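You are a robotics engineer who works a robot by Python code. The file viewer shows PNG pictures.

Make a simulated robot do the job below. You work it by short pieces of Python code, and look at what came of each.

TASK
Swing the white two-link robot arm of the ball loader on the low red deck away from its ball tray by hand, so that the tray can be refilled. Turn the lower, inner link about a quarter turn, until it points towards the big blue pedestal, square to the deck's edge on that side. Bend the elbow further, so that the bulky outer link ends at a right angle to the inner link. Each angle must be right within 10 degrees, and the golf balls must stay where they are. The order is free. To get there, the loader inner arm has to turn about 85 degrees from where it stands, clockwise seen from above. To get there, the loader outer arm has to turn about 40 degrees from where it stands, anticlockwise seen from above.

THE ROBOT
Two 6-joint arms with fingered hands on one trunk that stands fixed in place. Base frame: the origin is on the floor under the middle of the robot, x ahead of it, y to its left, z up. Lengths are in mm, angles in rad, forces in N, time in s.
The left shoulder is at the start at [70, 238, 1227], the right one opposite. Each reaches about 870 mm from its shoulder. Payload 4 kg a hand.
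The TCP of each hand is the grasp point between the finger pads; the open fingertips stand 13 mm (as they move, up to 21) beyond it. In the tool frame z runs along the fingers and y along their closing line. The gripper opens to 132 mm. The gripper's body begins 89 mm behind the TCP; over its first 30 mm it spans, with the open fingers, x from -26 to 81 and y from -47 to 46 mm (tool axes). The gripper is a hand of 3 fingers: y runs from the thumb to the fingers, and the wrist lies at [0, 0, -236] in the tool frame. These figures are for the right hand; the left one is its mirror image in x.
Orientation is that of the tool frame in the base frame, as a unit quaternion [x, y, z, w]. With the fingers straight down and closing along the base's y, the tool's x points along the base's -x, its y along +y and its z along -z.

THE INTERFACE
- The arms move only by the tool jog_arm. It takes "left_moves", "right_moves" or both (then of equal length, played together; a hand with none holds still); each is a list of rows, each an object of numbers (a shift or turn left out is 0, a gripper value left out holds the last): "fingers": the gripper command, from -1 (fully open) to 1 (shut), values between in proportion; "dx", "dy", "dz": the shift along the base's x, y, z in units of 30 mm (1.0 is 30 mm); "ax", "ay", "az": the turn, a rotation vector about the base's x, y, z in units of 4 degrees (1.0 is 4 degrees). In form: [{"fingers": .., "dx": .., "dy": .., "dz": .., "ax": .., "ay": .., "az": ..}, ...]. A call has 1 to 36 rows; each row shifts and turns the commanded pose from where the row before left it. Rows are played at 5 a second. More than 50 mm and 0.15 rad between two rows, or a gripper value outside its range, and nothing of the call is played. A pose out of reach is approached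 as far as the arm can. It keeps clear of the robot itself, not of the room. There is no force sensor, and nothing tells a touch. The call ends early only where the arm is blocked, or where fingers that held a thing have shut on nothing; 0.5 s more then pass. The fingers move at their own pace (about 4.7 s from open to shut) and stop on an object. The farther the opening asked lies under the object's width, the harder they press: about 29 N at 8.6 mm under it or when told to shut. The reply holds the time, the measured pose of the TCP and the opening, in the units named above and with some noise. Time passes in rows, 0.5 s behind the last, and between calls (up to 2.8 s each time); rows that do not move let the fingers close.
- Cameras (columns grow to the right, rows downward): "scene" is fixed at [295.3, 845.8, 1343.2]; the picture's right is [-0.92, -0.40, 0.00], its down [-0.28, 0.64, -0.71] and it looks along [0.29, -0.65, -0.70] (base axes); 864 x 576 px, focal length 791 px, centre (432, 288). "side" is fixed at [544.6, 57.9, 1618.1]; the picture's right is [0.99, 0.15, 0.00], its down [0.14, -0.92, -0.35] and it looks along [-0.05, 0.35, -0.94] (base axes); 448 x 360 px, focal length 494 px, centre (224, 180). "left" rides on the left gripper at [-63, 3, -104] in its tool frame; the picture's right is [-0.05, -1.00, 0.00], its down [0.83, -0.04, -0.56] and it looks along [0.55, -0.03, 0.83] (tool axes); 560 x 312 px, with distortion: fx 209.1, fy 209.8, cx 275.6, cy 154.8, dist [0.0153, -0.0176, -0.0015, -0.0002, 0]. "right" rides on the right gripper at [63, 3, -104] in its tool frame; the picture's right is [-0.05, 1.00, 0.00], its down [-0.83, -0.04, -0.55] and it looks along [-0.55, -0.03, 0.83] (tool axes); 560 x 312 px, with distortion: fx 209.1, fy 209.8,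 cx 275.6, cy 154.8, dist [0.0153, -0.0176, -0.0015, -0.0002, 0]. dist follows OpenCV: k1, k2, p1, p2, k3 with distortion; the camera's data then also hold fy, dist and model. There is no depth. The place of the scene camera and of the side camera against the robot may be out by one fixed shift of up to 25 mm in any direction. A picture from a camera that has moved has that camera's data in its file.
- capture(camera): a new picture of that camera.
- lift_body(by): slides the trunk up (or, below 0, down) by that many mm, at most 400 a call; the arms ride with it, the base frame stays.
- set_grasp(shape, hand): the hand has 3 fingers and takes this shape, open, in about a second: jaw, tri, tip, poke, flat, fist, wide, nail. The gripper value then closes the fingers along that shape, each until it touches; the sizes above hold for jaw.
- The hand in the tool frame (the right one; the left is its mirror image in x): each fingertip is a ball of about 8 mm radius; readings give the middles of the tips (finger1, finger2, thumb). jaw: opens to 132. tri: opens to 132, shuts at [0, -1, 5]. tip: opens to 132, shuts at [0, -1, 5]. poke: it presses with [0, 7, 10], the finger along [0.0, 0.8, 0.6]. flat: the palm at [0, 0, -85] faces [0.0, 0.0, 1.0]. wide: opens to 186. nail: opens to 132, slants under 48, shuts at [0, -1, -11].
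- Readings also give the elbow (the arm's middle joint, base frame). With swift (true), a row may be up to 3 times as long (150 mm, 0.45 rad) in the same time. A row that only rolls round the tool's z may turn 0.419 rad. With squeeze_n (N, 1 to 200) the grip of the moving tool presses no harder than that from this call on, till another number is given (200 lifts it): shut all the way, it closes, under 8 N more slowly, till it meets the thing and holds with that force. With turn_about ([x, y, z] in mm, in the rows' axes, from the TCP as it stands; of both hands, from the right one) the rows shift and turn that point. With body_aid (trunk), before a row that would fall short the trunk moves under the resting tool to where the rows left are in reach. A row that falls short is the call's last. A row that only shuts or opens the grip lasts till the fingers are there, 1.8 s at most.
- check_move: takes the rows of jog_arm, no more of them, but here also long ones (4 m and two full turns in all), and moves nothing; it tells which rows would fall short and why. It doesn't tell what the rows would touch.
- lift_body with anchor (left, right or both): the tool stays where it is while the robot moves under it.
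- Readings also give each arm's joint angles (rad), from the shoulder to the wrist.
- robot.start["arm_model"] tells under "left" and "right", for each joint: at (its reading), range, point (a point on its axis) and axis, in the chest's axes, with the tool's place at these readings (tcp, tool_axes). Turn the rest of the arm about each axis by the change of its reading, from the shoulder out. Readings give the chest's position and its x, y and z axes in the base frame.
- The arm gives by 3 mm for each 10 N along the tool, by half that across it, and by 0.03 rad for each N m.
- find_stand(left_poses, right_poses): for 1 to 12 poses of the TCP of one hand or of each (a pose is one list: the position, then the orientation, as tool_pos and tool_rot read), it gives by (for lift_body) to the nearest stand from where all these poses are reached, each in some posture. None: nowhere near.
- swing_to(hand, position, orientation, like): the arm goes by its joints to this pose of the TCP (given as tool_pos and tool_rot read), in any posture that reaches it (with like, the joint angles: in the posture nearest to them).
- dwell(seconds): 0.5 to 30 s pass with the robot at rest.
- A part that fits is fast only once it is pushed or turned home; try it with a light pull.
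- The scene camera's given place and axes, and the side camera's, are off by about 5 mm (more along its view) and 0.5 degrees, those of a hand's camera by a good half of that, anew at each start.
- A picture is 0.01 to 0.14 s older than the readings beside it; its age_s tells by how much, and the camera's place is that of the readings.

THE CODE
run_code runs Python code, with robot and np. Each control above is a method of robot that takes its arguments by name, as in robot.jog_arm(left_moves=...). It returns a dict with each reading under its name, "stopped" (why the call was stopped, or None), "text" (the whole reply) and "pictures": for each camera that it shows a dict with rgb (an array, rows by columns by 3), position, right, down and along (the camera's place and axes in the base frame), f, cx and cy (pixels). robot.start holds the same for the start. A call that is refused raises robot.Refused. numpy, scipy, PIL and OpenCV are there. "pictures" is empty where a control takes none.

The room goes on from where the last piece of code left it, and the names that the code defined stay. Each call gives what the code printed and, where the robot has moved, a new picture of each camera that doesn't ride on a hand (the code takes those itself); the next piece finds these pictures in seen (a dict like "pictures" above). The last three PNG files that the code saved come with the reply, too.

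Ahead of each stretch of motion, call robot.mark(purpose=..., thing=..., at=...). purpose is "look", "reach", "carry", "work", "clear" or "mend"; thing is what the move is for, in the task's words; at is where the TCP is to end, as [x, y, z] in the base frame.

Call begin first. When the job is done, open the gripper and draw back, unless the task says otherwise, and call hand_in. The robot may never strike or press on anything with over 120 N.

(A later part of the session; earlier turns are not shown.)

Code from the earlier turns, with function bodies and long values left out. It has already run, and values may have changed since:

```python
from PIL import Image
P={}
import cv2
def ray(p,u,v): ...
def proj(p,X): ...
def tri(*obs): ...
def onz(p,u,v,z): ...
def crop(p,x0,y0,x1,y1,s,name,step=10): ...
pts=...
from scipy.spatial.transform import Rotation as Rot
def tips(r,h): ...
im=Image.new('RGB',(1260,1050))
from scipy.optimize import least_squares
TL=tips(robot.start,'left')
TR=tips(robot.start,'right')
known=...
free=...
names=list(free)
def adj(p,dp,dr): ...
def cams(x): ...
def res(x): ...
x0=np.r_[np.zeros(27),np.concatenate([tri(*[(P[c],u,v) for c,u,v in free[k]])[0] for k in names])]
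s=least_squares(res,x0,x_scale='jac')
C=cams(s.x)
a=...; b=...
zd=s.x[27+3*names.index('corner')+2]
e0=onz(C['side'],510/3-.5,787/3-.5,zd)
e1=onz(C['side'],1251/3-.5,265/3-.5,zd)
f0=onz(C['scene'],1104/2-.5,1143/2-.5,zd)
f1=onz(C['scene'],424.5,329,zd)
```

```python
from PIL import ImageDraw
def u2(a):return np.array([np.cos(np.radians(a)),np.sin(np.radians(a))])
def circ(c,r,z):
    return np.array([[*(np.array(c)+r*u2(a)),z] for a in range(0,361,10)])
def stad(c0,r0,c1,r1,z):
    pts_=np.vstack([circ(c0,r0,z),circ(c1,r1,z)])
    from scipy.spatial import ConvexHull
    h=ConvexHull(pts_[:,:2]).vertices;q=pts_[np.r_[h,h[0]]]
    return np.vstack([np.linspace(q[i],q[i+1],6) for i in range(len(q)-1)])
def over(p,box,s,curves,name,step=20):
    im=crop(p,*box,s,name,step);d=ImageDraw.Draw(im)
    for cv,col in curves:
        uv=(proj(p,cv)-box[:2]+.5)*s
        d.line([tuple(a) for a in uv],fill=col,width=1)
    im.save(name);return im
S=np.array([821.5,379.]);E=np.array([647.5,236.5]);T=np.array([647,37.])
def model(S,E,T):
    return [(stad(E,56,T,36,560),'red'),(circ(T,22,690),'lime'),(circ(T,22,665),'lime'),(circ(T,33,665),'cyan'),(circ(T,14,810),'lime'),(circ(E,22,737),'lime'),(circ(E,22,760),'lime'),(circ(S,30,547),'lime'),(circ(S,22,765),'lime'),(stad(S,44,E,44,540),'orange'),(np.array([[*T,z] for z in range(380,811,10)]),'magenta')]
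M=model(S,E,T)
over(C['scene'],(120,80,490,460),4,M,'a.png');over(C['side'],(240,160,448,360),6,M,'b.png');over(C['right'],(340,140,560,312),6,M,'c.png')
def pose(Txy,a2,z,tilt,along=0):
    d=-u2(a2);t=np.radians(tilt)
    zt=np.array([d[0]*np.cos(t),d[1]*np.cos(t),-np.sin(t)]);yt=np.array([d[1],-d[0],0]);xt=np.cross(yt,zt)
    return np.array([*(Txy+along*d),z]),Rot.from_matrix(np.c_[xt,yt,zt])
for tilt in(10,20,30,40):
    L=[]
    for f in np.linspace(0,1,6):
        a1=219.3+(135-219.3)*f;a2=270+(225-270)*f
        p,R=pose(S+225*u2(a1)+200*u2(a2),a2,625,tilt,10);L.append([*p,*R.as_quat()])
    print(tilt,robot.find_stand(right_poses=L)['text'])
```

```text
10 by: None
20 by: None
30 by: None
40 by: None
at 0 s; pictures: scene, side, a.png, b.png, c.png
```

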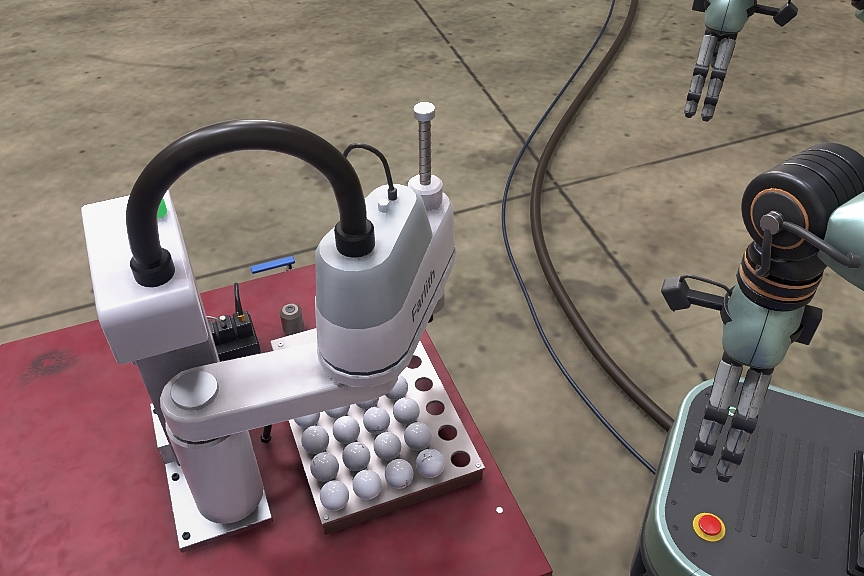

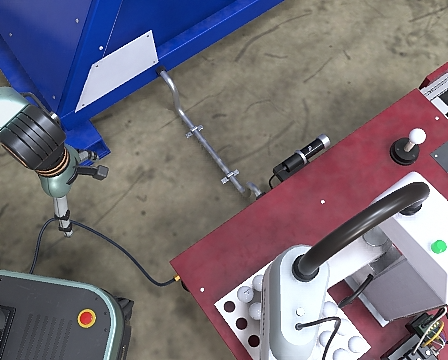

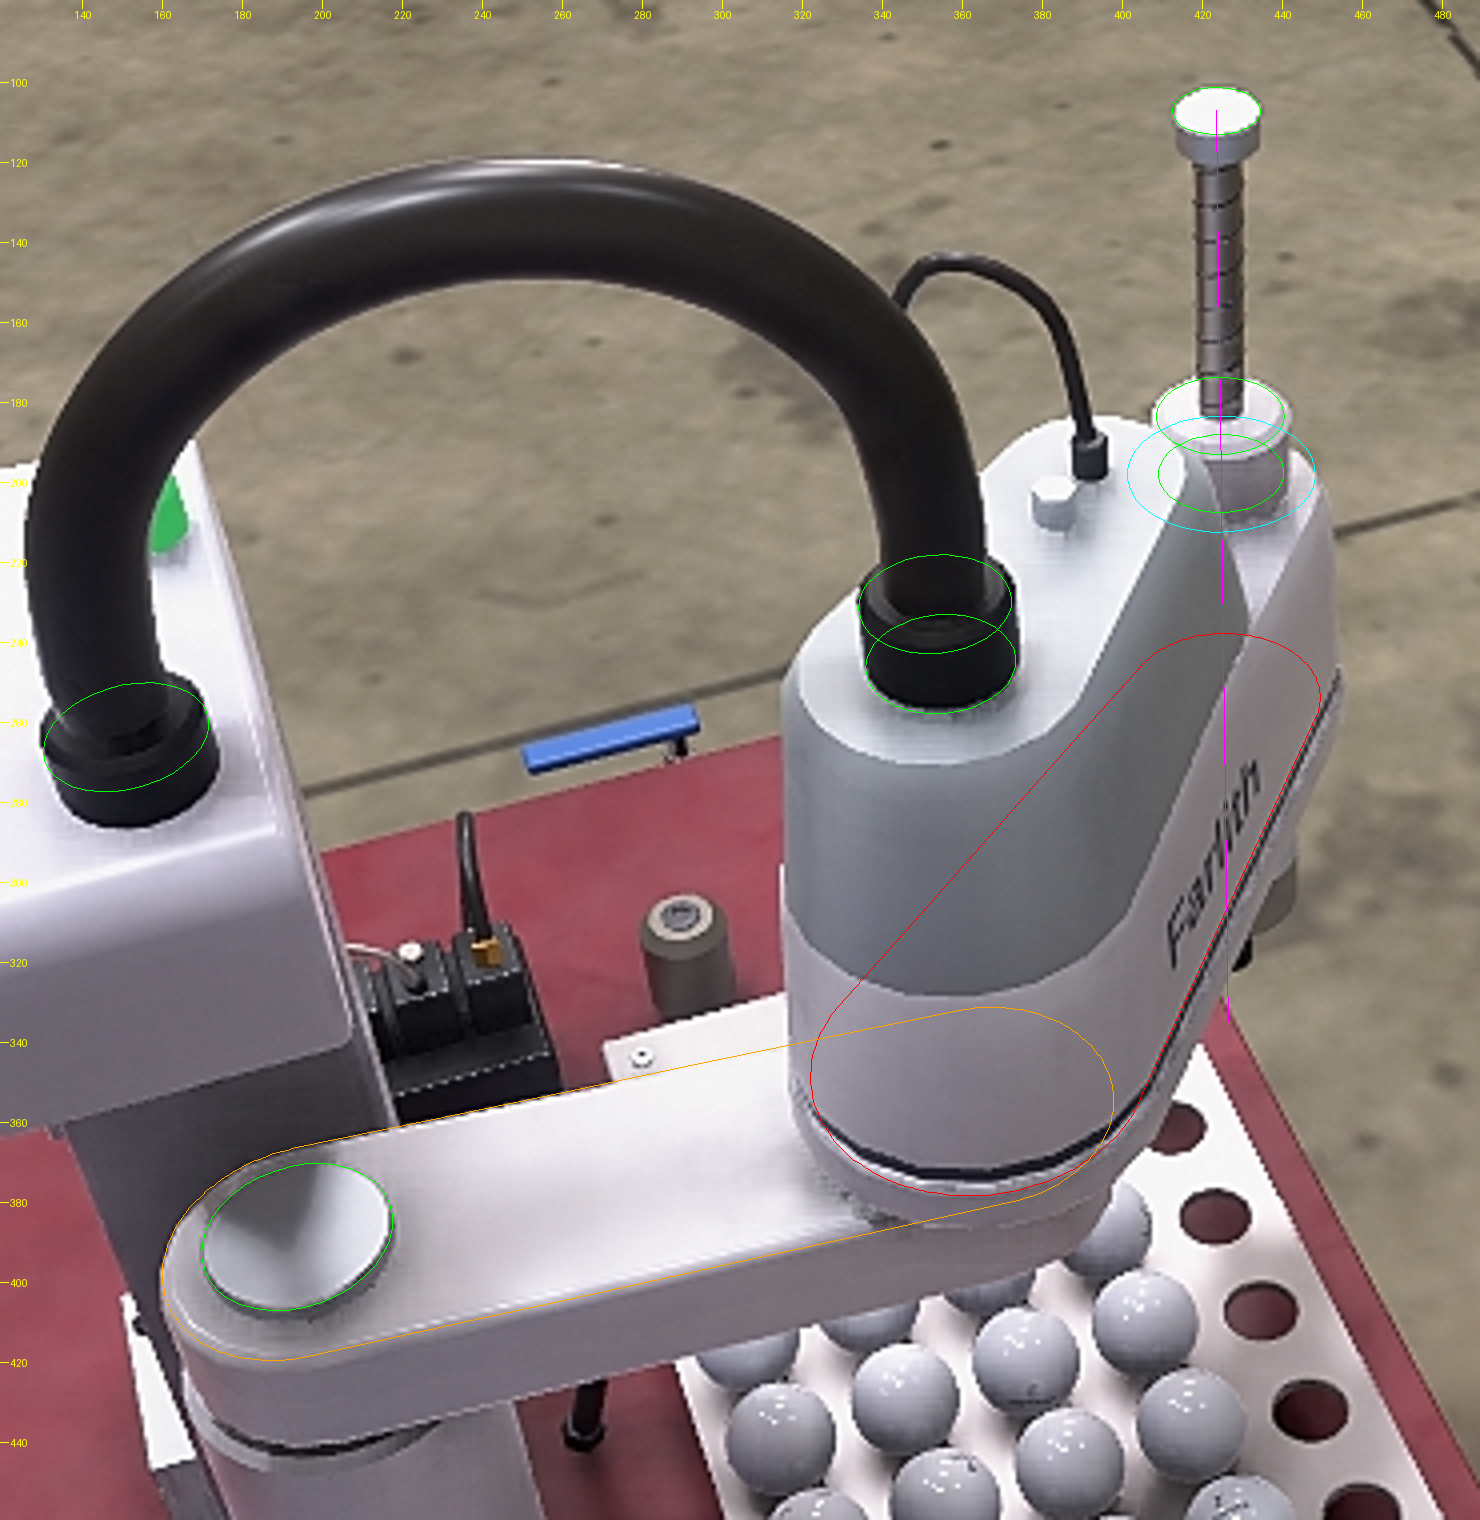

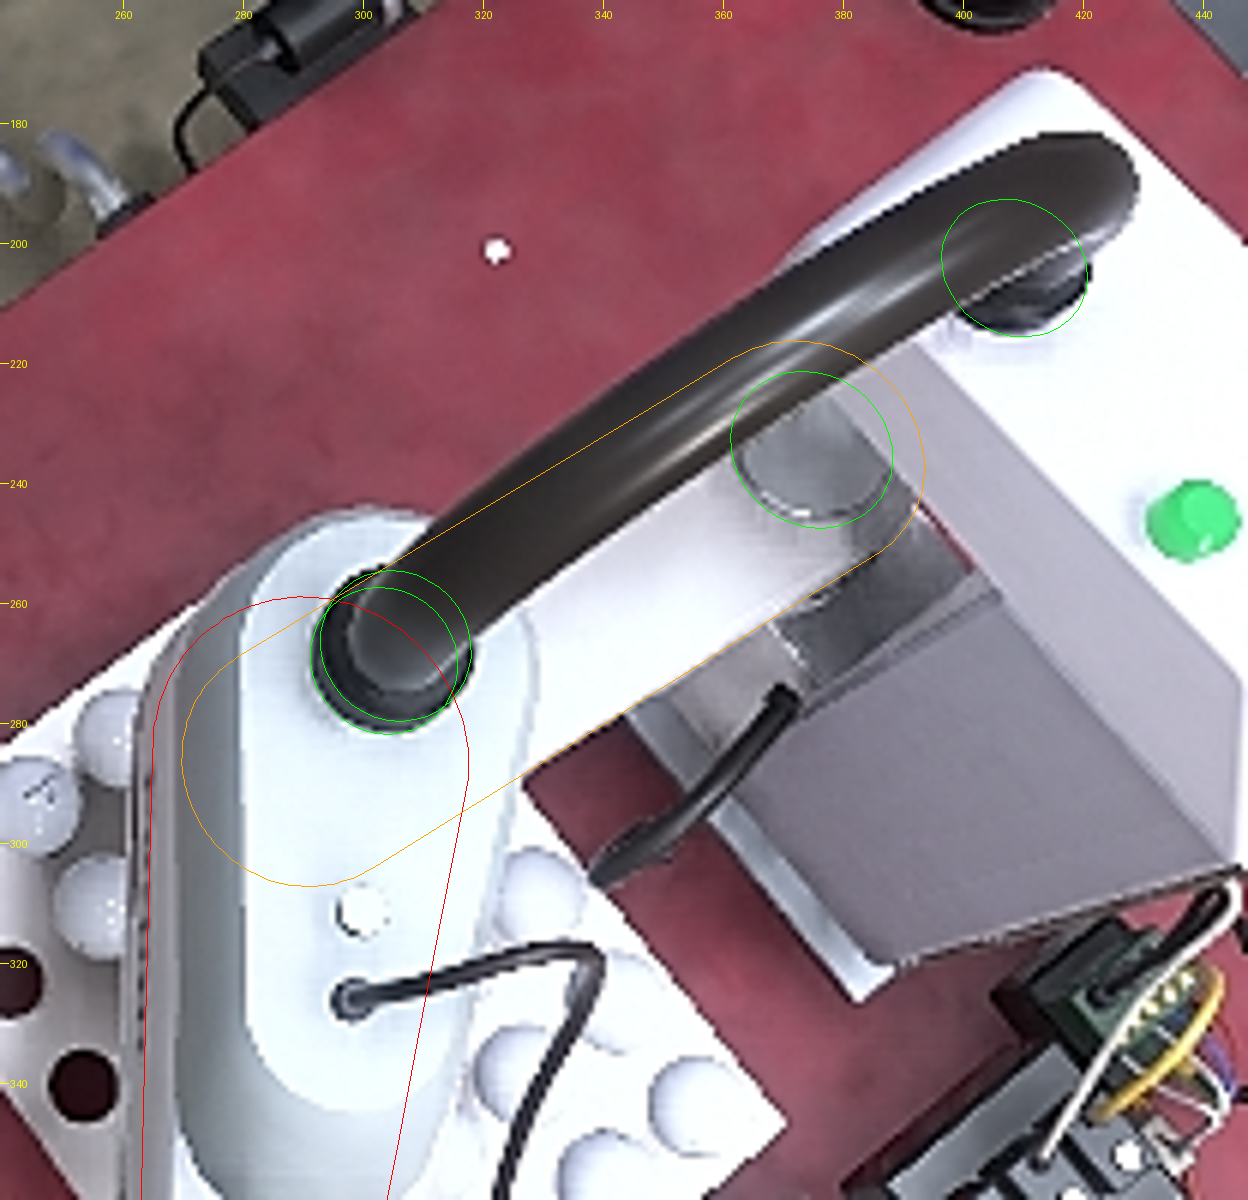

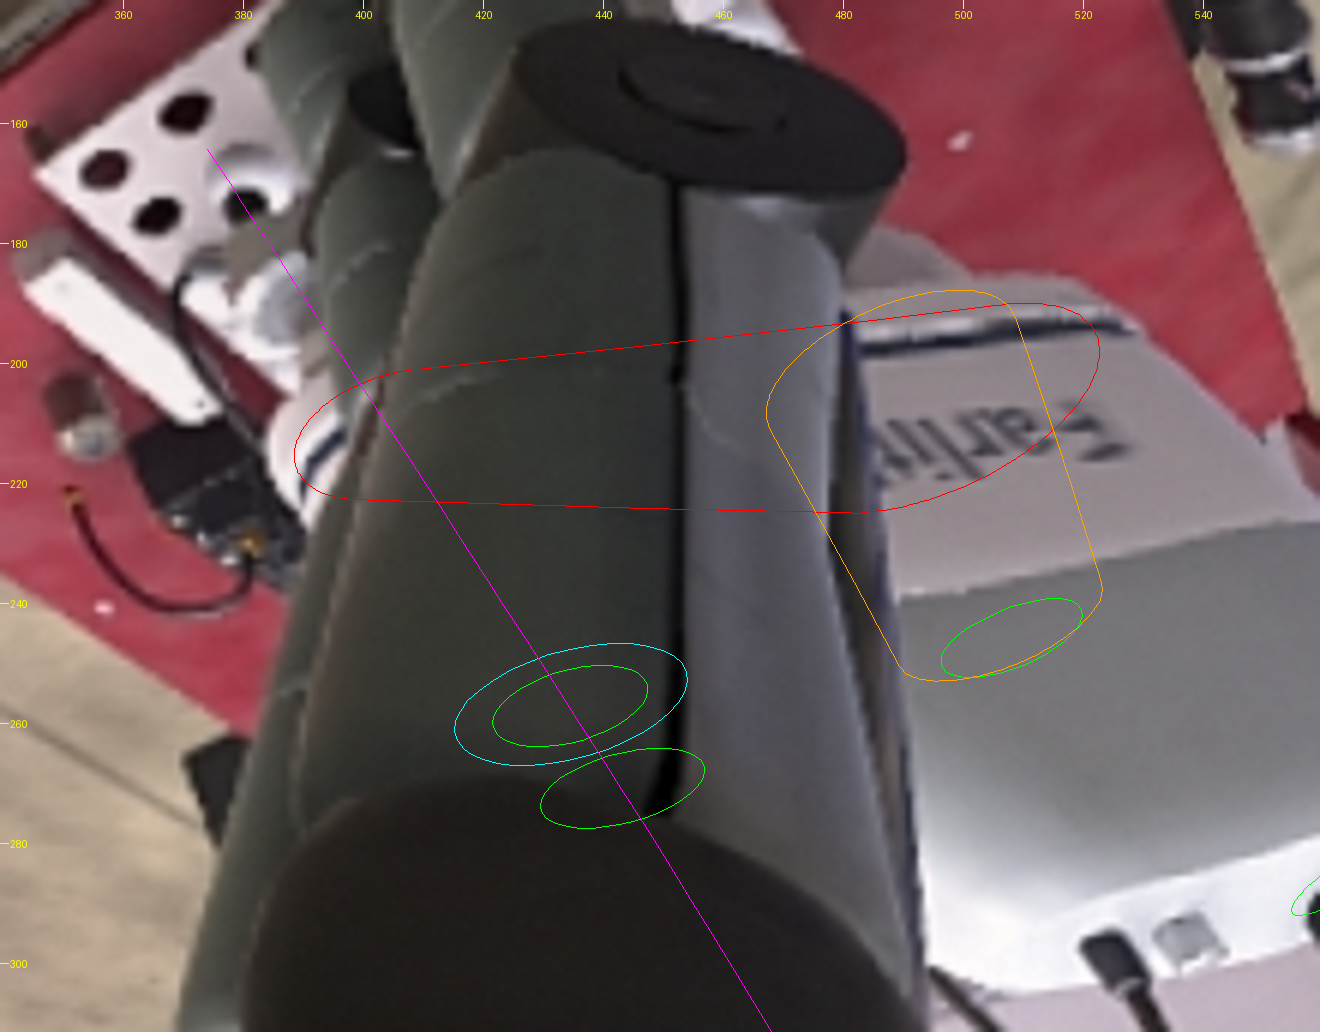

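```python
# tip axis: scene ray plane x right-camera points on the axis
for uv in[(380.5,173.5),(387,189)]:
    o,d=ray(C['right'],*uv);a=onz(C['scene'],423.7,107,800)[:2];b=onz(C['scene'],423.7,107,840)[:2]
    t=np.linalg.solve(np.c_[d[:2],a-b],a-o[:2]);X=o+t[0]*d;print(X,np.linalg.norm(X[:2]-E),np.degrees(np.arctan2(*(X[:2]-E)[::-1])))
AM=robot.start['arm_model']['left']
def fk(q,dz=0):
    p=np.array(AM['tcp'],float);R=Rot.from_matrix(np.array(AM['tool_axes']).T)
    for i in range(6,-1,-1):
        ax=np.array(AM['axis'][i],float)
        if not ax.any():continue
        r=Rot.from_rotvec(ax/np.linalg.norm(ax)*(q[i]-AM['at'][i]));c=np.array(AM['point'][i])
        p=c+r.apply(p-c);R=r*R
    return p+[0.6,0,1226.4+dz],R
def ik(p,R,q0,dz=0):
    def f(q):
        a,b=fk(q,dz);return np.r_[a-p,200*(b*R.inv()).as_rotvec(),q[2]*100]
    s=least_squares(f,q0);return s.x,np.linalg.norm(s.fun)
def ori(yaw,tilt):
    return Rot.from_euler('z',yaw,degrees=True)*Rot.from_euler('y',-(90-tilt),degrees=True)*Rot.from_quat([0,1,0,0])
np.set_printoptions(precision=2,suppress=True,linewidth=160)
T=np.array([643,46.])
for tilt in(20,30,40):
  for yaw in(-10,-20):
    print('tilt',tilt,'yaw',yaw)
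    q=np.array([0,-.2,0,1.3,0,0,1.57]);R=ori(yaw,tilt)
    for nm,p,R in[('pre',np.r_[T,750]-70*R.apply([0,0,1]),R),('grasp',np.r_[T,750],R)]+[(f,np.r_[S+225*u2(219.3-84.3*f)+190*u2(269-44*f),750],ori(yaw-44*f,tilt)) for f in(.15,.3,.5,.75,1)]:
        q,e=ik(p,R,q);print('  ',nm,p,q,round(e,1))
```

```text
[646.4  37.8 423.4] 198.66358175596014 -90.3079884427601
[649.5  31.1 481.7] 205.4335223411682 -89.44265291594263
tilt 20 yaw -10
   pre [578.22  57.42 773.94] [-0.16 -0.41 -0.    1.57  0.3  -0.25  0.82] 0.0
   grasp [643.  46. 750.] [ 0.09 -0.34 -0.    1.24  0.08 -0.14  1.12] 0.0
   0.15 [595.28  89.73 750.  ] [-0.07 -0.22 -0.    1.47  0.71 -0.31  0.57] 0.0
   0.3 [556.58 140.33 750.  ] [-0.17 -0.03 -0.    1.6   1.02 -0.44  0.42] 0.0
   0.5 [522.54 215.29 750.  ] [-0.23  0.28  0.    1.6   1.5  -0.55  0.2 ] 0.0
   0.75 [509.59 312.73 750.  ] [-0.14  0.57  0.    1.35  2.   -0.82 -0.13] 0.0
   1 [528.05 403.75 750.  ] [ 0.28  0.63 -0.    0.68  1.97 -1.34 -0.4 ] 0.0
tilt 20 yaw -20
   pre [581.19  68.5  773.94] [-0.12 -0.27 -0.    1.59  0.65 -0.42  0.57] 0.0
   grasp [643.  46. 750.] [ 0.11 -0.26  0.    1.25  0.75 -0.3   0.48] 0.0
   0.15 [595.28  89.73 750.  ] [-0.03 -0.12 -0.    1.45  0.97 -0.48  0.36] 0.0
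   0.3 [556.58 140.33 750.  ] [-0.12  0.07 -0.    1.54  1.23 -0.6   0.26] 0.0
   0.5 [522.54 215.29 750.  ] [-0.15  0.35  0.    1.5   1.64 -0.74  0.07] 0.0
   0.75 [509.59 312.73 750.  ] [-0.01  0.57 -0.    1.19  1.96 -1.07 -0.2 ] 0.0
   1 [528.05 403.75 750.  ] [ 0.62  0.6   0.    0.19  1.71 -1.57 -0.63] 6.7
tilt 30 yaw -10
   pre [583.3   56.53 785.  ] [-0.11 -0.47  0.    1.66 -0.09 -0.53  1.13] 0.0
   grasp [643.  46. 750.] [ 0.11 -0.37 -0.    1.32 -0.19 -0.41  1.36] 0.0
   0.15 [595.28  89.73 750.  ] [-0.04 -0.25 -0.    1.56  0.24 -0.54  0.99] 0.0
   0.3 [556.58 140.33 750.  ] [-0.14 -0.05 -0.    1.69  0.57 -0.63  0.83] 0.0
   0.5 [522.54 215.29 750.  ] [-0.21  0.29  0.    1.71  1.05 -0.67  0.64] 0.0
   0.75 [509.59 312.73 750.  ] [-0.15  0.61  0.    1.48  1.67 -0.8   0.21] 0.0
   1 [528.05 403.75 750.  ] [ 0.18  0.68 -0.    0.94  1.82 -1.22 -0.17] 0.0
tilt 30 yaw -20
   pre [586.03  66.73 785.  ] [-0.07 -0.32  0.    1.68  0.23 -0.66  0.92] 0.0
   grasp [643.  46. 750.] [ 0.13 -0.29 -0.    1.33  0.23 -0.5   0.96] 0.0
   0.15 [595.28  89.73 750.  ] [-0.01 -0.16 -0.    1.54  0.53 -0.65  0.75] 0.0
   0.3 [556.58 140.33 750.  ] [-0.09  0.05  0.    1.64  0.82 -0.74  0.63] 0.0
   0.5 [522.54 215.29 750.  ] [-0.14  0.35 -0.    1.62  1.26 -0.8   0.43] 0.0
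   0.75 [509.59 312.73 750.  ] [-0.04  0.6  -0.    1.34  1.71 -1.02  0.05] 0.0
   1 [528.05 403.75 750.  ] [ 0.41  0.63 -0.    0.64  1.67 -1.46 -0.35] 0.0
tilt 40 yaw -10
   pre [590.19  55.31 795.  ] [-0.02 -0.5   0.    1.69 -0.26 -0.81  1.25] 0.0
   grasp [643.  46. 750.] [ 0.18 -0.39 -0.    1.34 -0.27 -0.67  1.43] 0.0
   0.15 [595.28  89.73 750.  ] [ 0.02 -0.28  0.    1.59  0.04 -0.78  1.15] 0.0
   0.3 [556.58 140.33 750.  ] [-0.08 -0.09 -0.    1.73  0.34 -0.87  1.01] 0.0
   0.5 [522.54 215.29 750.  ] [-0.15  0.26 -0.    1.77  0.76 -0.88  0.89] 0.0
   0.75 [509.59 312.73 750.  ] [-0.13  0.61 -0.    1.58  1.35 -0.88  0.52] 0.0
   1 [528.05 403.75 750.  ] [ 0.15  0.7  -0.    1.11  1.6  -1.19  0.05] 0.0
tilt 40 yaw -20
   pre [592.61  64.34 795.  ] [ 0.02 -0.37 -0.    1.7   0.01 -0.92  1.07] 0.0
   grasp [643.  46. 750.] [ 0.2  -0.31  0.    1.35  0.02 -0.73  1.14] 0.0
   0.15 [595.28  89.73 750.  ] [ 0.05 -0.19  0.    1.57  0.28 -0.86  0.94] 0.0
   0.3 [556.58 140.33 750.  ] [-0.04  0.01  0.    1.69  0.55 -0.94  0.83] 0.0
   0.5 [522.54 215.29 750.  ] [-0.09  0.32  0.    1.7   0.96 -0.96  0.68] 0.0
   0.75 [509.59 312.73 750.  ] [-0.03  0.61  0.    1.46  1.44 -1.05  0.3 ] 0.0
   1 [528.05 403.75 750.  ] [ 0.31  0.66  0.    0.91  1.53 -1.39 -0.14] 0.0
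at 0 s; pictures: none, as the robot has not moved
```

```python
def rows(poses,p0,R0,fing=None):
    out=[]
    for i,(p,R) in enumerate(poses):
        d=(p-p0)/30;a=np.degrees((R*R0.inv()).as_rotvec())/4
        r=dict(dx=float(d[0]),dy=float(d[1]),dz=float(d[2]),ax=float(a[0]),ay=float(a[1]),az=float(a[2]))
        if fing is not None:r['fingers']=float(fing[i] if np.ndim(fing) else fing)
        out.append(r);p0,R0=p,R
    return out
def ease(n):
    t=np.arange(1,n+1)/n;return 3*t**2-2*t**3
def line(p0,R0,p1,R1,n):
    rv=(R1*R0.inv()).as_rotvec()
    return [(p0+(p1-p0)*f,Rot.from_rotvec(rv*f)*R0) for f in ease(n)]
T=np.array([647,37.]);YAW=-22;TILT=30
cp=np.array(robot.start['left_tool_pos']);cR=Rot.from_quat(robot.start['left_tool_rot'])
p1=np.r_[T-70*u2(YAW),772];R1=ori(YAW,TILT)
path=line(cp,cR,p1,R1,16)
q=np.array(AM['at'])
for p,R in path:
    q,e=ik(p,R,q);print(p,q,round(e,1))
mv=rows(path,cp,cR,0.15)
ck=robot.check_move(left_moves=mv);print(ck['text']);print({k:v for k,v in ck.items() if k not in('text','pictures')})
g=np.r_[T+4*u2(YAW),742]
full=[(p1,R1),(g,R1)]+[(np.r_[S+225*u2(219.3-84.3*f)+200*u2(270-45*f),742],ori(YAW-42*f,TILT)) for f in np.linspace(.1,1,10)]
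print(robot.check_move(left_moves=rows(full,cp,cR))['text'])
```

```text
[218.92 309.3  755.19] [-0.72  0.73 -0.    2.4   0.53 -1.53  2.08] 0.0
[230.58 301.41 755.73] [-0.69  0.66 -0.    2.4   0.48 -1.55  2.02] 0.0
[248.7  289.13 756.57] [-0.64  0.54 -0.    2.39  0.41 -1.57  1.93] 0.0
[272.19 273.21 757.66] [-0.59  0.41  0.    2.38  0.33 -1.57  1.81] 0.0
[299.99 254.38 758.94] [-0.55  0.26  0.    2.36  0.24 -1.55  1.68] 0.0
[331.02 233.35 760.38] [-0.5   0.12 -0.    2.33  0.16 -1.5   1.55] 0.0
[364.19 210.87 761.91] [-0.45 -0.01 -0.    2.28  0.11 -1.42  1.43] 0.0
[398.45 187.66 763.5 ] [-0.41 -0.11  0.    2.22  0.08 -1.31  1.32] 0.0
[432.7  164.45 765.09] [-0.36 -0.18  0.    2.14  0.07 -1.2   1.23] 0.0
[465.88 141.97 766.62] [-0.31 -0.24 -0.    2.06  0.09 -1.09  1.16] 0.0
[496.91 120.95 768.06] [-0.26 -0.27  0.    1.97  0.12 -0.98  1.09] 0.0
[524.71 102.11 769.34] [-0.21 -0.29  0.    1.88  0.16 -0.87  1.02] 0.0
[548.2   86.19 770.43] [-0.16 -0.3  -0.    1.79  0.2  -0.78  0.97] 0.0
[566.31  73.92 771.27] [-0.11 -0.3   0.    1.72  0.25 -0.71  0.91] 0.0
[577.97  66.02 771.81] [-0.09 -0.3  -0.    1.66  0.29 -0.67  0.87] 0.0
[582.1   63.22 772.  ] [-0.08 -0.3   0.    1.65  0.3  -0.65  0.86] 0.0
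left hand would fall short: row 9, 10, 11, 12, 13, 14, 15, 16 (row 9: the arm would meet the robot's body; short by 10.0 mm and 0.017 rad; the last pose is in reach with the trunk moved by 200.0 mm; with body_aid the robot looks for a place from which the rows are in reach)
left fingertips at the last pose, as now bent (base frame): [[620.0, 128.0, 781.0], [609.0, 132.0, 760.0], [558.0, -8.0, 771.0]]
{'stopped': None, 'left hand would fall short': "row 9, 10, 11, 12, 13, 14, 15, 16 (row 9: the arm would meet the robot's body; short by 10.0 mm and 0.017 rad; the last pose is in reach with the trunk moved by 200.0 mm; with body_aid the robot looks for a place from which the rows are in reach)", 'left fingertips at the last pose, as now bent (base frame)': [[620.0, 128.0, 781.0], [609.0, 132.0, 760.0], [558.0, -8.0, 771.0]]}
left hand would fall short: row 1, 2, 3 (row 1: the arm would meet the robot's body; short by 200.0 mm and 0.489 rad; another posture of the arm reaches the last pose; with body_aid the robot looks for a place from which the rows are in reach)
left fingertips at the last pose, as now bent (base frame): [[593.0, 420.0, 751.0], [587.0, 430.0, 730.0], [456.0, 361.0, 741.0]]
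at 0 s; pictures: scene, side
```

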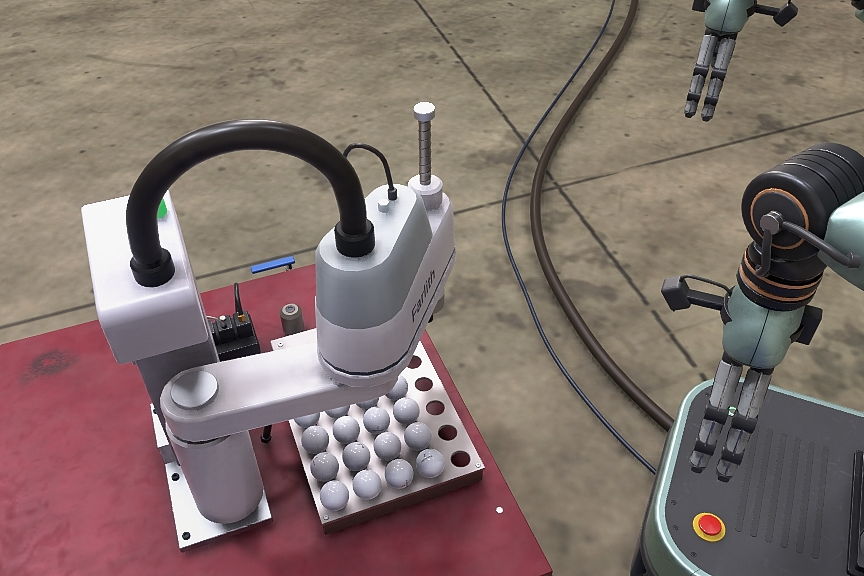

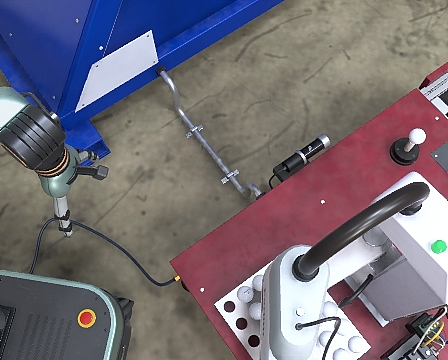

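```python
def short(ck):
    return [v for k,v in ck.items() if 'short' in k or 'reach' in k] or ck['text'][:120]
def plan(yaw,tilt,z,dyaw,back=60):
    R=ori(yaw,tilt);g=np.r_[T,z];pre=g-back*R.apply([0,0,1])
    return line(cp,cR,pre,R,10)+[(g,R)]+[(np.r_[S+225*u2(219.3-84.3*f)+200*u2(270-45*f),z],ori(yaw+dyaw*f,tilt)) for f in np.linspace(.1,1,10)]
for yaw,tilt,z,dy in[(-30,30,745,-35),(-35,30,745,-30),(-40,30,745,-25),(-45,30,745,-20),(-35,45,760,-35),(-45,45,760,-25),(-25,60,795,-45),(-35,60,795,-40),(0,70,798,-45),(-20,70,798,-45),(0,80,798,-45),(-20,80,798,-45),(0,90,798,-45)]:
    pl=plan(yaw,tilt,z,dy);q=np.array(AM['at']);Q=[]
    for p,R in pl:
        q,e=ik(p,R,q);Q.append(q[[0,1,3]])
    print(yaw,tilt,Q[9],Q[10],Q[-1],short(robot.check_move(left_moves=rows(pl,cp,cR))))
```

```text
-30 30 [ 0.03 -0.21  1.57] [ 0.2  -0.22  1.26] [0.38 0.63 0.67] ["row 7, 8, 9, 10, 11 (row 7: the arm would meet the robot's body; short by 12.0 mm and 0.035 rad; another posture of the arm reaches the last pose; with body_aid the robot looks for a place from which the rows are in reach)"]
-35 30 [ 0.07 -0.15  1.54] [ 0.23 -0.18  1.23] [0.38 0.63 0.67] ["row 11 (row 11: the arm would meet the robot's body; short by 21.0 mm and 0.0 rad; another posture of the arm reaches the last pose; with body_aid the robot looks for a place from which the rows are in reach)"]
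-40 30 [ 0.11 -0.09  1.49] [ 0.26 -0.15  1.19] [0.38 0.63 0.67] ['']
-45 30 [ 0.16 -0.05  1.44] [ 0.3  -0.12  1.14] [0.38 0.63 0.67] ['']
-35 45 [ 0.2  -0.24  1.6 ] [ 0.31 -0.24  1.3 ] [0.32 0.66 0.99] ["row 7, 8, 9, 10, 11, 12 (row 7: the arm would meet the robot's body; short by 52.0 mm and 0.105 rad; another posture of the arm reaches the last pose; with body_aid the robot looks for a place from which the rows are in reach)"]
-45 45 [ 0.27 -0.14  1.52] [ 0.37 -0.18  1.23] [0.32 0.66 0.99] ['']
-25 60 [ 0.38 -0.4   1.55] [ 0.45 -0.35  1.3 ] [0.3  0.68 1.3 ] ["row 5, 6, 7, 8, 9, 10, 11, 12, 13 (row 5: the arm would meet the robot's body; short by 23.0 mm and 0.035 rad; another posture of the arm reaches the last pose; with body_aid the robot looks for a place from which the rows are in reach)"]
-35 60 [ 0.42 -0.32  1.52] [ 0.48 -0.3   1.27] [0.34 0.66 1.25] ["row 6, 7, 8, 9, 10, 11, 12, 13 (row 6: the arm would meet the robot's body; short by 63.0 mm and 0.105 rad; another posture of the arm reaches the last pose; with body_aid the robot looks for a place from which the rows are in reach)"]
0 70 [ 0.54 -0.49  1.33] [ 0.59 -0.42  1.1 ] [0.2  0.66 1.56] ["row 5, 6, 7, 8, 9, 10, 11, 12, 13, 14, 15 (row 5: the arm would meet the robot's body; short by 71.0 mm and 0.035 rad; another posture of the arm reaches the last pose; with body_aid the robot looks for a place from which the rows are in reach)"]
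-20 70 [ 0.55 -0.41  1.37] [ 0.59 -0.37  1.13] [0.3  0.63 1.42] ["row 5, 6, 7, 8, 9, 10, 11, 12, 13, 14 (row 5: the arm would meet the robot's body; short by 45.0 mm and 0.035 rad; another posture of the arm reaches the last pose; with body_aid the robot looks for a place from which the rows are in reach)"]
0 80 [ 0.75 -0.41  1.06] [ 0.78 -0.37  0.84] [0.3  0.54 1.52] ["row 5, 6, 7, 8, 9, 10, 11, 12, 13, 14, 15 (row 5: the arm would meet the robot's body; short by 67.0 mm and 0.035 rad; another posture of the arm reaches the last pose; with body_aid the robot looks for a place from which the rows are in reach)"]
-20 80 [ 0.75 -0.38  1.08] [ 0.77 -0.35  0.86] [0.35 0.53 1.45] ["row 5, 6, 7, 8, 9, 10, 11, 12, 13, 14 (row 5: the arm would meet the robot's body; short by 53.0 mm and 0.052 rad; another posture of the arm reaches the last pose; with body_aid the robot looks for a place from which the rows are in reach)"]
0 90 [ 1.03 -0.34  0.6 ] [ 1.15 -0.32  0.19] [0.4  0.42 1.45] ['row 4, 5, 6, 7, 8, 9, 10, 11, 12, 13, 14, 15 (row 4: joint 5 at its end (1 is at the shoulder); short by 48.0 mm and 0.0 rad; another posture of the arm reaches the last pose; with body_aid the robot looks for a place from which the rows are in reach)']
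at 0 s; pictures: scene, side
```

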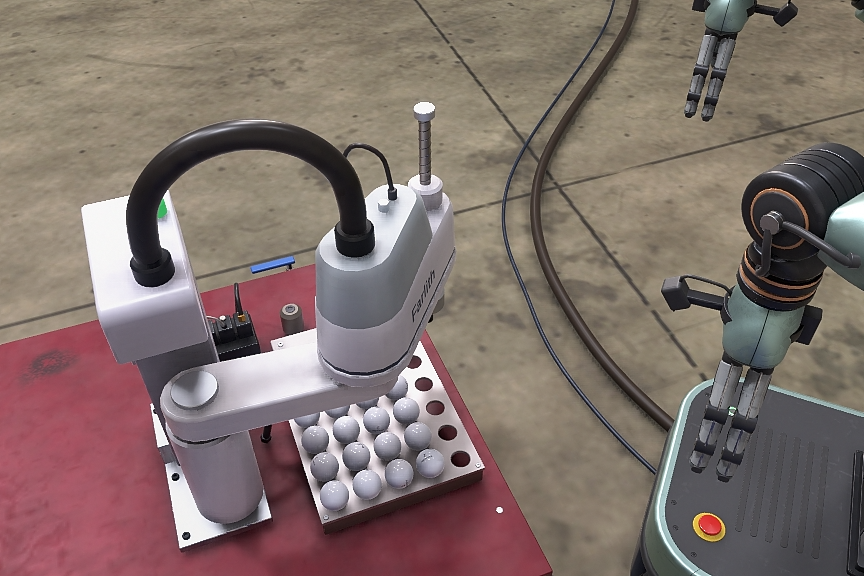

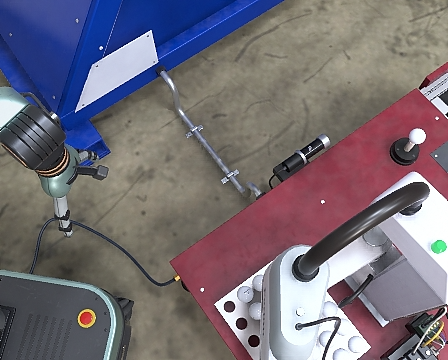

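```python
YAW=-42;TILT=30;ZG=755
R1=ori(YAW,TILT);p1=np.r_[T,ZG]-65*R1.apply([0,0,1])
path=line(cp,cR,p1,R1,17);mv=rows(path,cp,cR,0.3)
ck=robot.check_move(left_moves=mv);print(ck['text'])
if short(ck)==['']:
    robot.mark(purpose='reach',thing='loader outer arm (spindle at its tip)',at=[float(T[0]),float(T[1]),ZG])
    r=robot.jog_arm(left_moves=mv);print(r['text']);cp,cR=p1,R1
    r=robot.capture(camera='left');H1=r['pictures']['left']
    over(H1,(0,0,560,312),3,model(S,E,T),'a.png')
```

```text
every row is in reach
left fingertips at the last pose, as now bent (base frame): [[663.0, 122.0, 796.0], [654.0, 130.0, 775.0], [558.0, 16.0, 786.0]]
clock: 4.2
left_tool_pos: [606.0, 72.6, 787.6]
left_tool_rot: [0.308, 0.809, -0.179, 0.468]
left_grip_width: 46.7
left_shape: jaw
left_fingertips: [[-12.2, 31.0, 4.8], [12.4, 31.8, 4.8], [0.4, -32.0, 4.3]]
left_joint angles: [0.112, -0.075, 0.0, 1.536, 0.74, -0.916, 0.583]
left_elbow: [133.3, 215.8, 912.9]
right_tool_pos: [329.1, -237.6, 773.5]
right_tool_rot: [0.0, 1.0, 0.0, -0.001]
right_grip_width: 132.0
right_shape: jaw
right_fingertips: [[11.8, 74.3, 5.2], [-11.9, 73.9, 5.1], [-0.5, -74.8, 4.2]]
right_joint angles: [-0.225, 0.0, 0.0, 2.22, -0.002, -1.995, -1.571]
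right_elbow: [26.3, -239.6, 910.2]
left joints allow a turn about the tool's z of: [3.491, -2.443]
trunk travel left (down, up): [-673.0, 267.0]
chest position: [2.5, 0.2, 1227.8]
chest axes: [[1.0, 0.0, -0.0016], [0.0, 1.0, 0.0001], [0.0016, -0.0001, 1.0]]
at 4 s; pictures: scene, side, a.png
```

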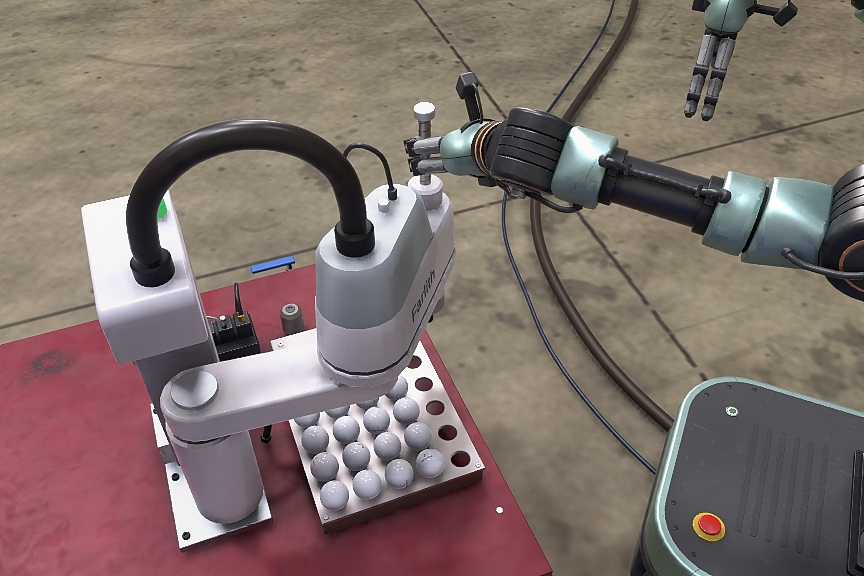

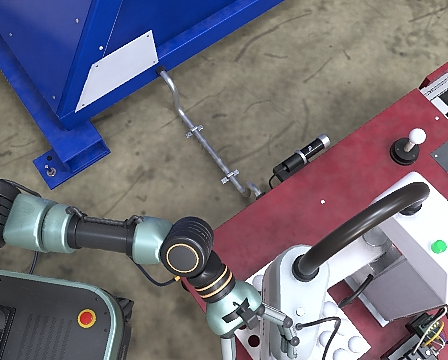

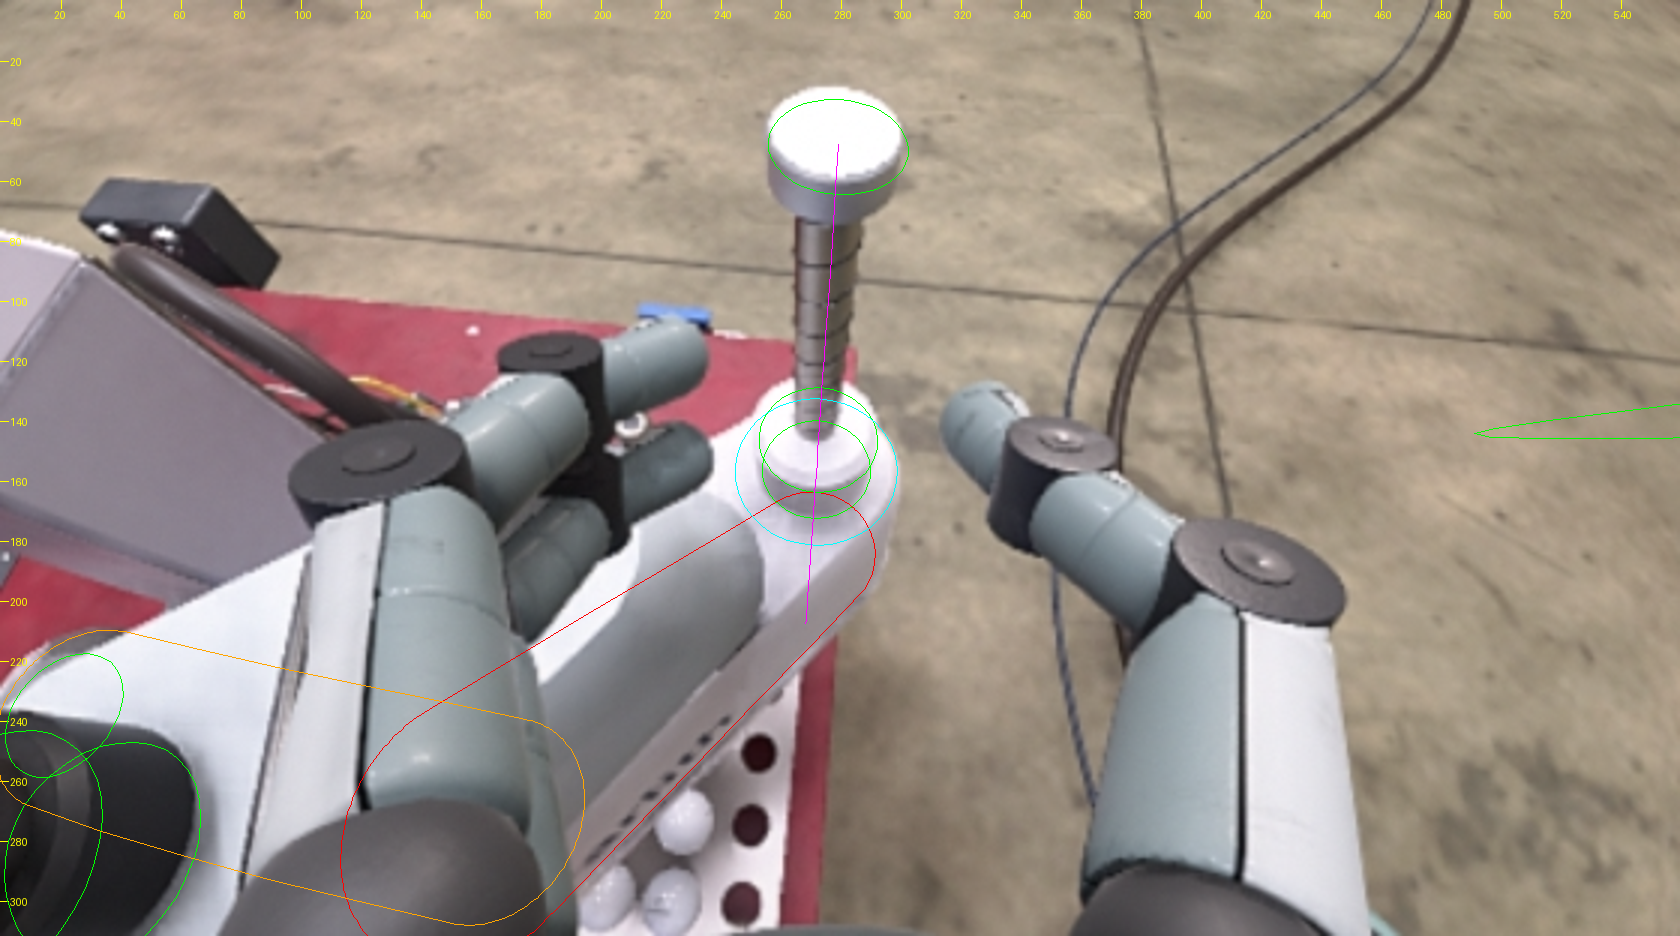

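```python
X1=tri((H1,277.7,43),(C['scene'],423.7,107));X2=tri((H1,271.5,141.5),(C['scene'],424.7,181.5));print(X1,X2)
T=(X1[0][:2]+X2[0][:2])/2;print(T,np.linalg.norm(T-E))
assert np.linalg.norm(T-[647,37])<8
g=np.r_[T,ZG]+3*R1.apply([0,0,1])
mv=rows(line(cp,cR,g,R1,6),cp,cR,[.3,.3,.3,.35,.45,.55])+[dict(fingers=1.0)]
ck=robot.check_move(left_moves=mv);print(ck['text'])
if short(ck)==['']:
    robot.mark(purpose='reach',thing='loader outer arm (spindle at its tip)',at=g.tolist())
    r=robot.jog_arm(left_moves=mv);print(r['text']);cp=g
    r=robot.capture(camera='left');H2=r['pictures']['left'];print(r['left_grip_width'],r['left_fingertips'])
    crop(H2,0,0,560,312,3,'a.png',20)
```

```text
(array([646.46,  38.69, 812.67]), [array([-0.6,  0.4, -1. ]), array([ 0.6, -0.4,  1. ])]) (array([649.04,  35.31, 692.09]), [array([-1.4, -0.2, -0.5]), array([1.4, 0.2, 0.5])])
[647.75  37.  ] 199.5013440490204
every row is in reach
left fingertips at the last pose, as now bent (base frame): [[678.0, 51.0, 762.0], [669.0, 59.0, 741.0], [631.0, 9.0, 752.0]]
clock: 7.8
left_tool_pos: [650.0, 34.8, 753.1]
left_tool_rot: [0.309, 0.808, -0.181, 0.468]
left_grip_width: 7.2
left_shape: jaw
left_fingertips: [[-12.6, -3.1, 1.2], [11.1, 2.3, 0.7], [0.0, -4.5, -1.1]]
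left_joint angles: [0.274, -0.145, 0.0, 1.204, 0.757, -0.771, 0.459]
left_elbow: [183.4, 190.8, 930.0]
right_tool_pos: [328.8, -238.1, 773.6]
right_tool_rot: [0.0, 1.0, 0.0, -0.001]
right_grip_width: 132.0
right_shape: jaw
right_fingertips: [[11.8, 74.3, 5.2], [-11.9, 73.9, 5.1], [-0.5, -74.8, 4.2]]
right_joint angles: [-0.227, 0.0, 0.0, 2.22, -0.002, -1.995, -1.571]
right_elbow: [28.2, -235.4, 907.0]
left joints allow a turn about the tool's z of: [3.316, -2.443]
trunk travel left (down, up): [-673.0, 267.0]
chest position: [2.4, 0.4, 1227.3]
chest axes: [[1.0, -0.0002, -0.0017], [0.0002, 1.0, 0.0006], [0.0017, -0.0006, 1.0]]
Traceback (most recent call last):
  File "code10", line 11, in <module>
    r=robot.capture(camera='left');H2=r['pictures']['left'];print(r['left_grip_width'],r['left_fingertips'])
                                                                  ~^^^^^^^^^^^^^^^^^^^
KeyError: 'left_grip_width'
at 8 s; pictures: scene, side
```

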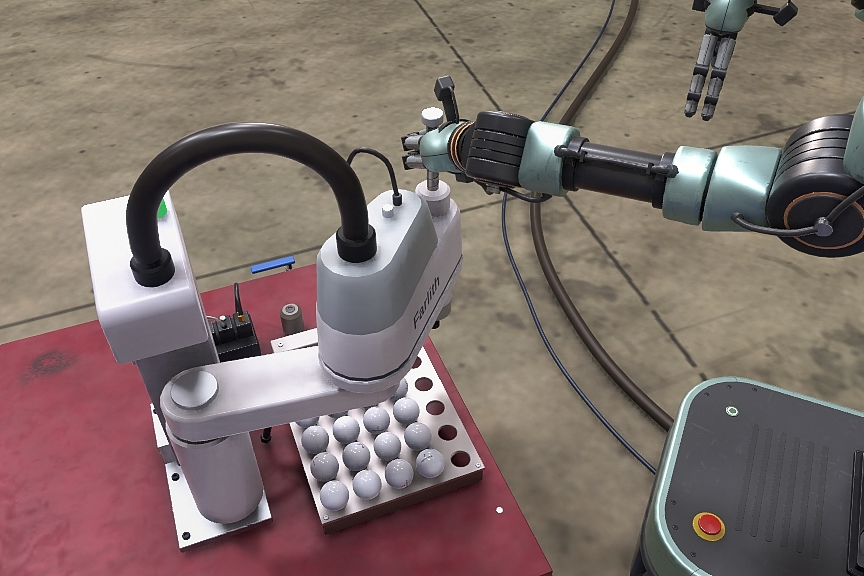

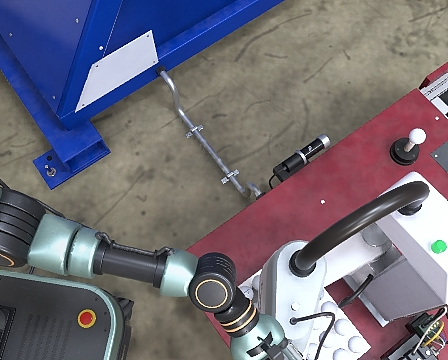

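```python
def cal(c,p):
    q=dict(C[c]);q['rgb']=p['rgb'];return q
H2=robot.capture(camera='left')['pictures']['left']
over(H2,(0,0,560,312),3,model(S,E,T)[1:5],'a.png')
sc=cal('scene',seen['scene']);over(sc,(300,60,520,280),5,model(S,E,T)[1:7],'b.png',10)
```

```text
at 8 s; pictures: a.png, b.png
```

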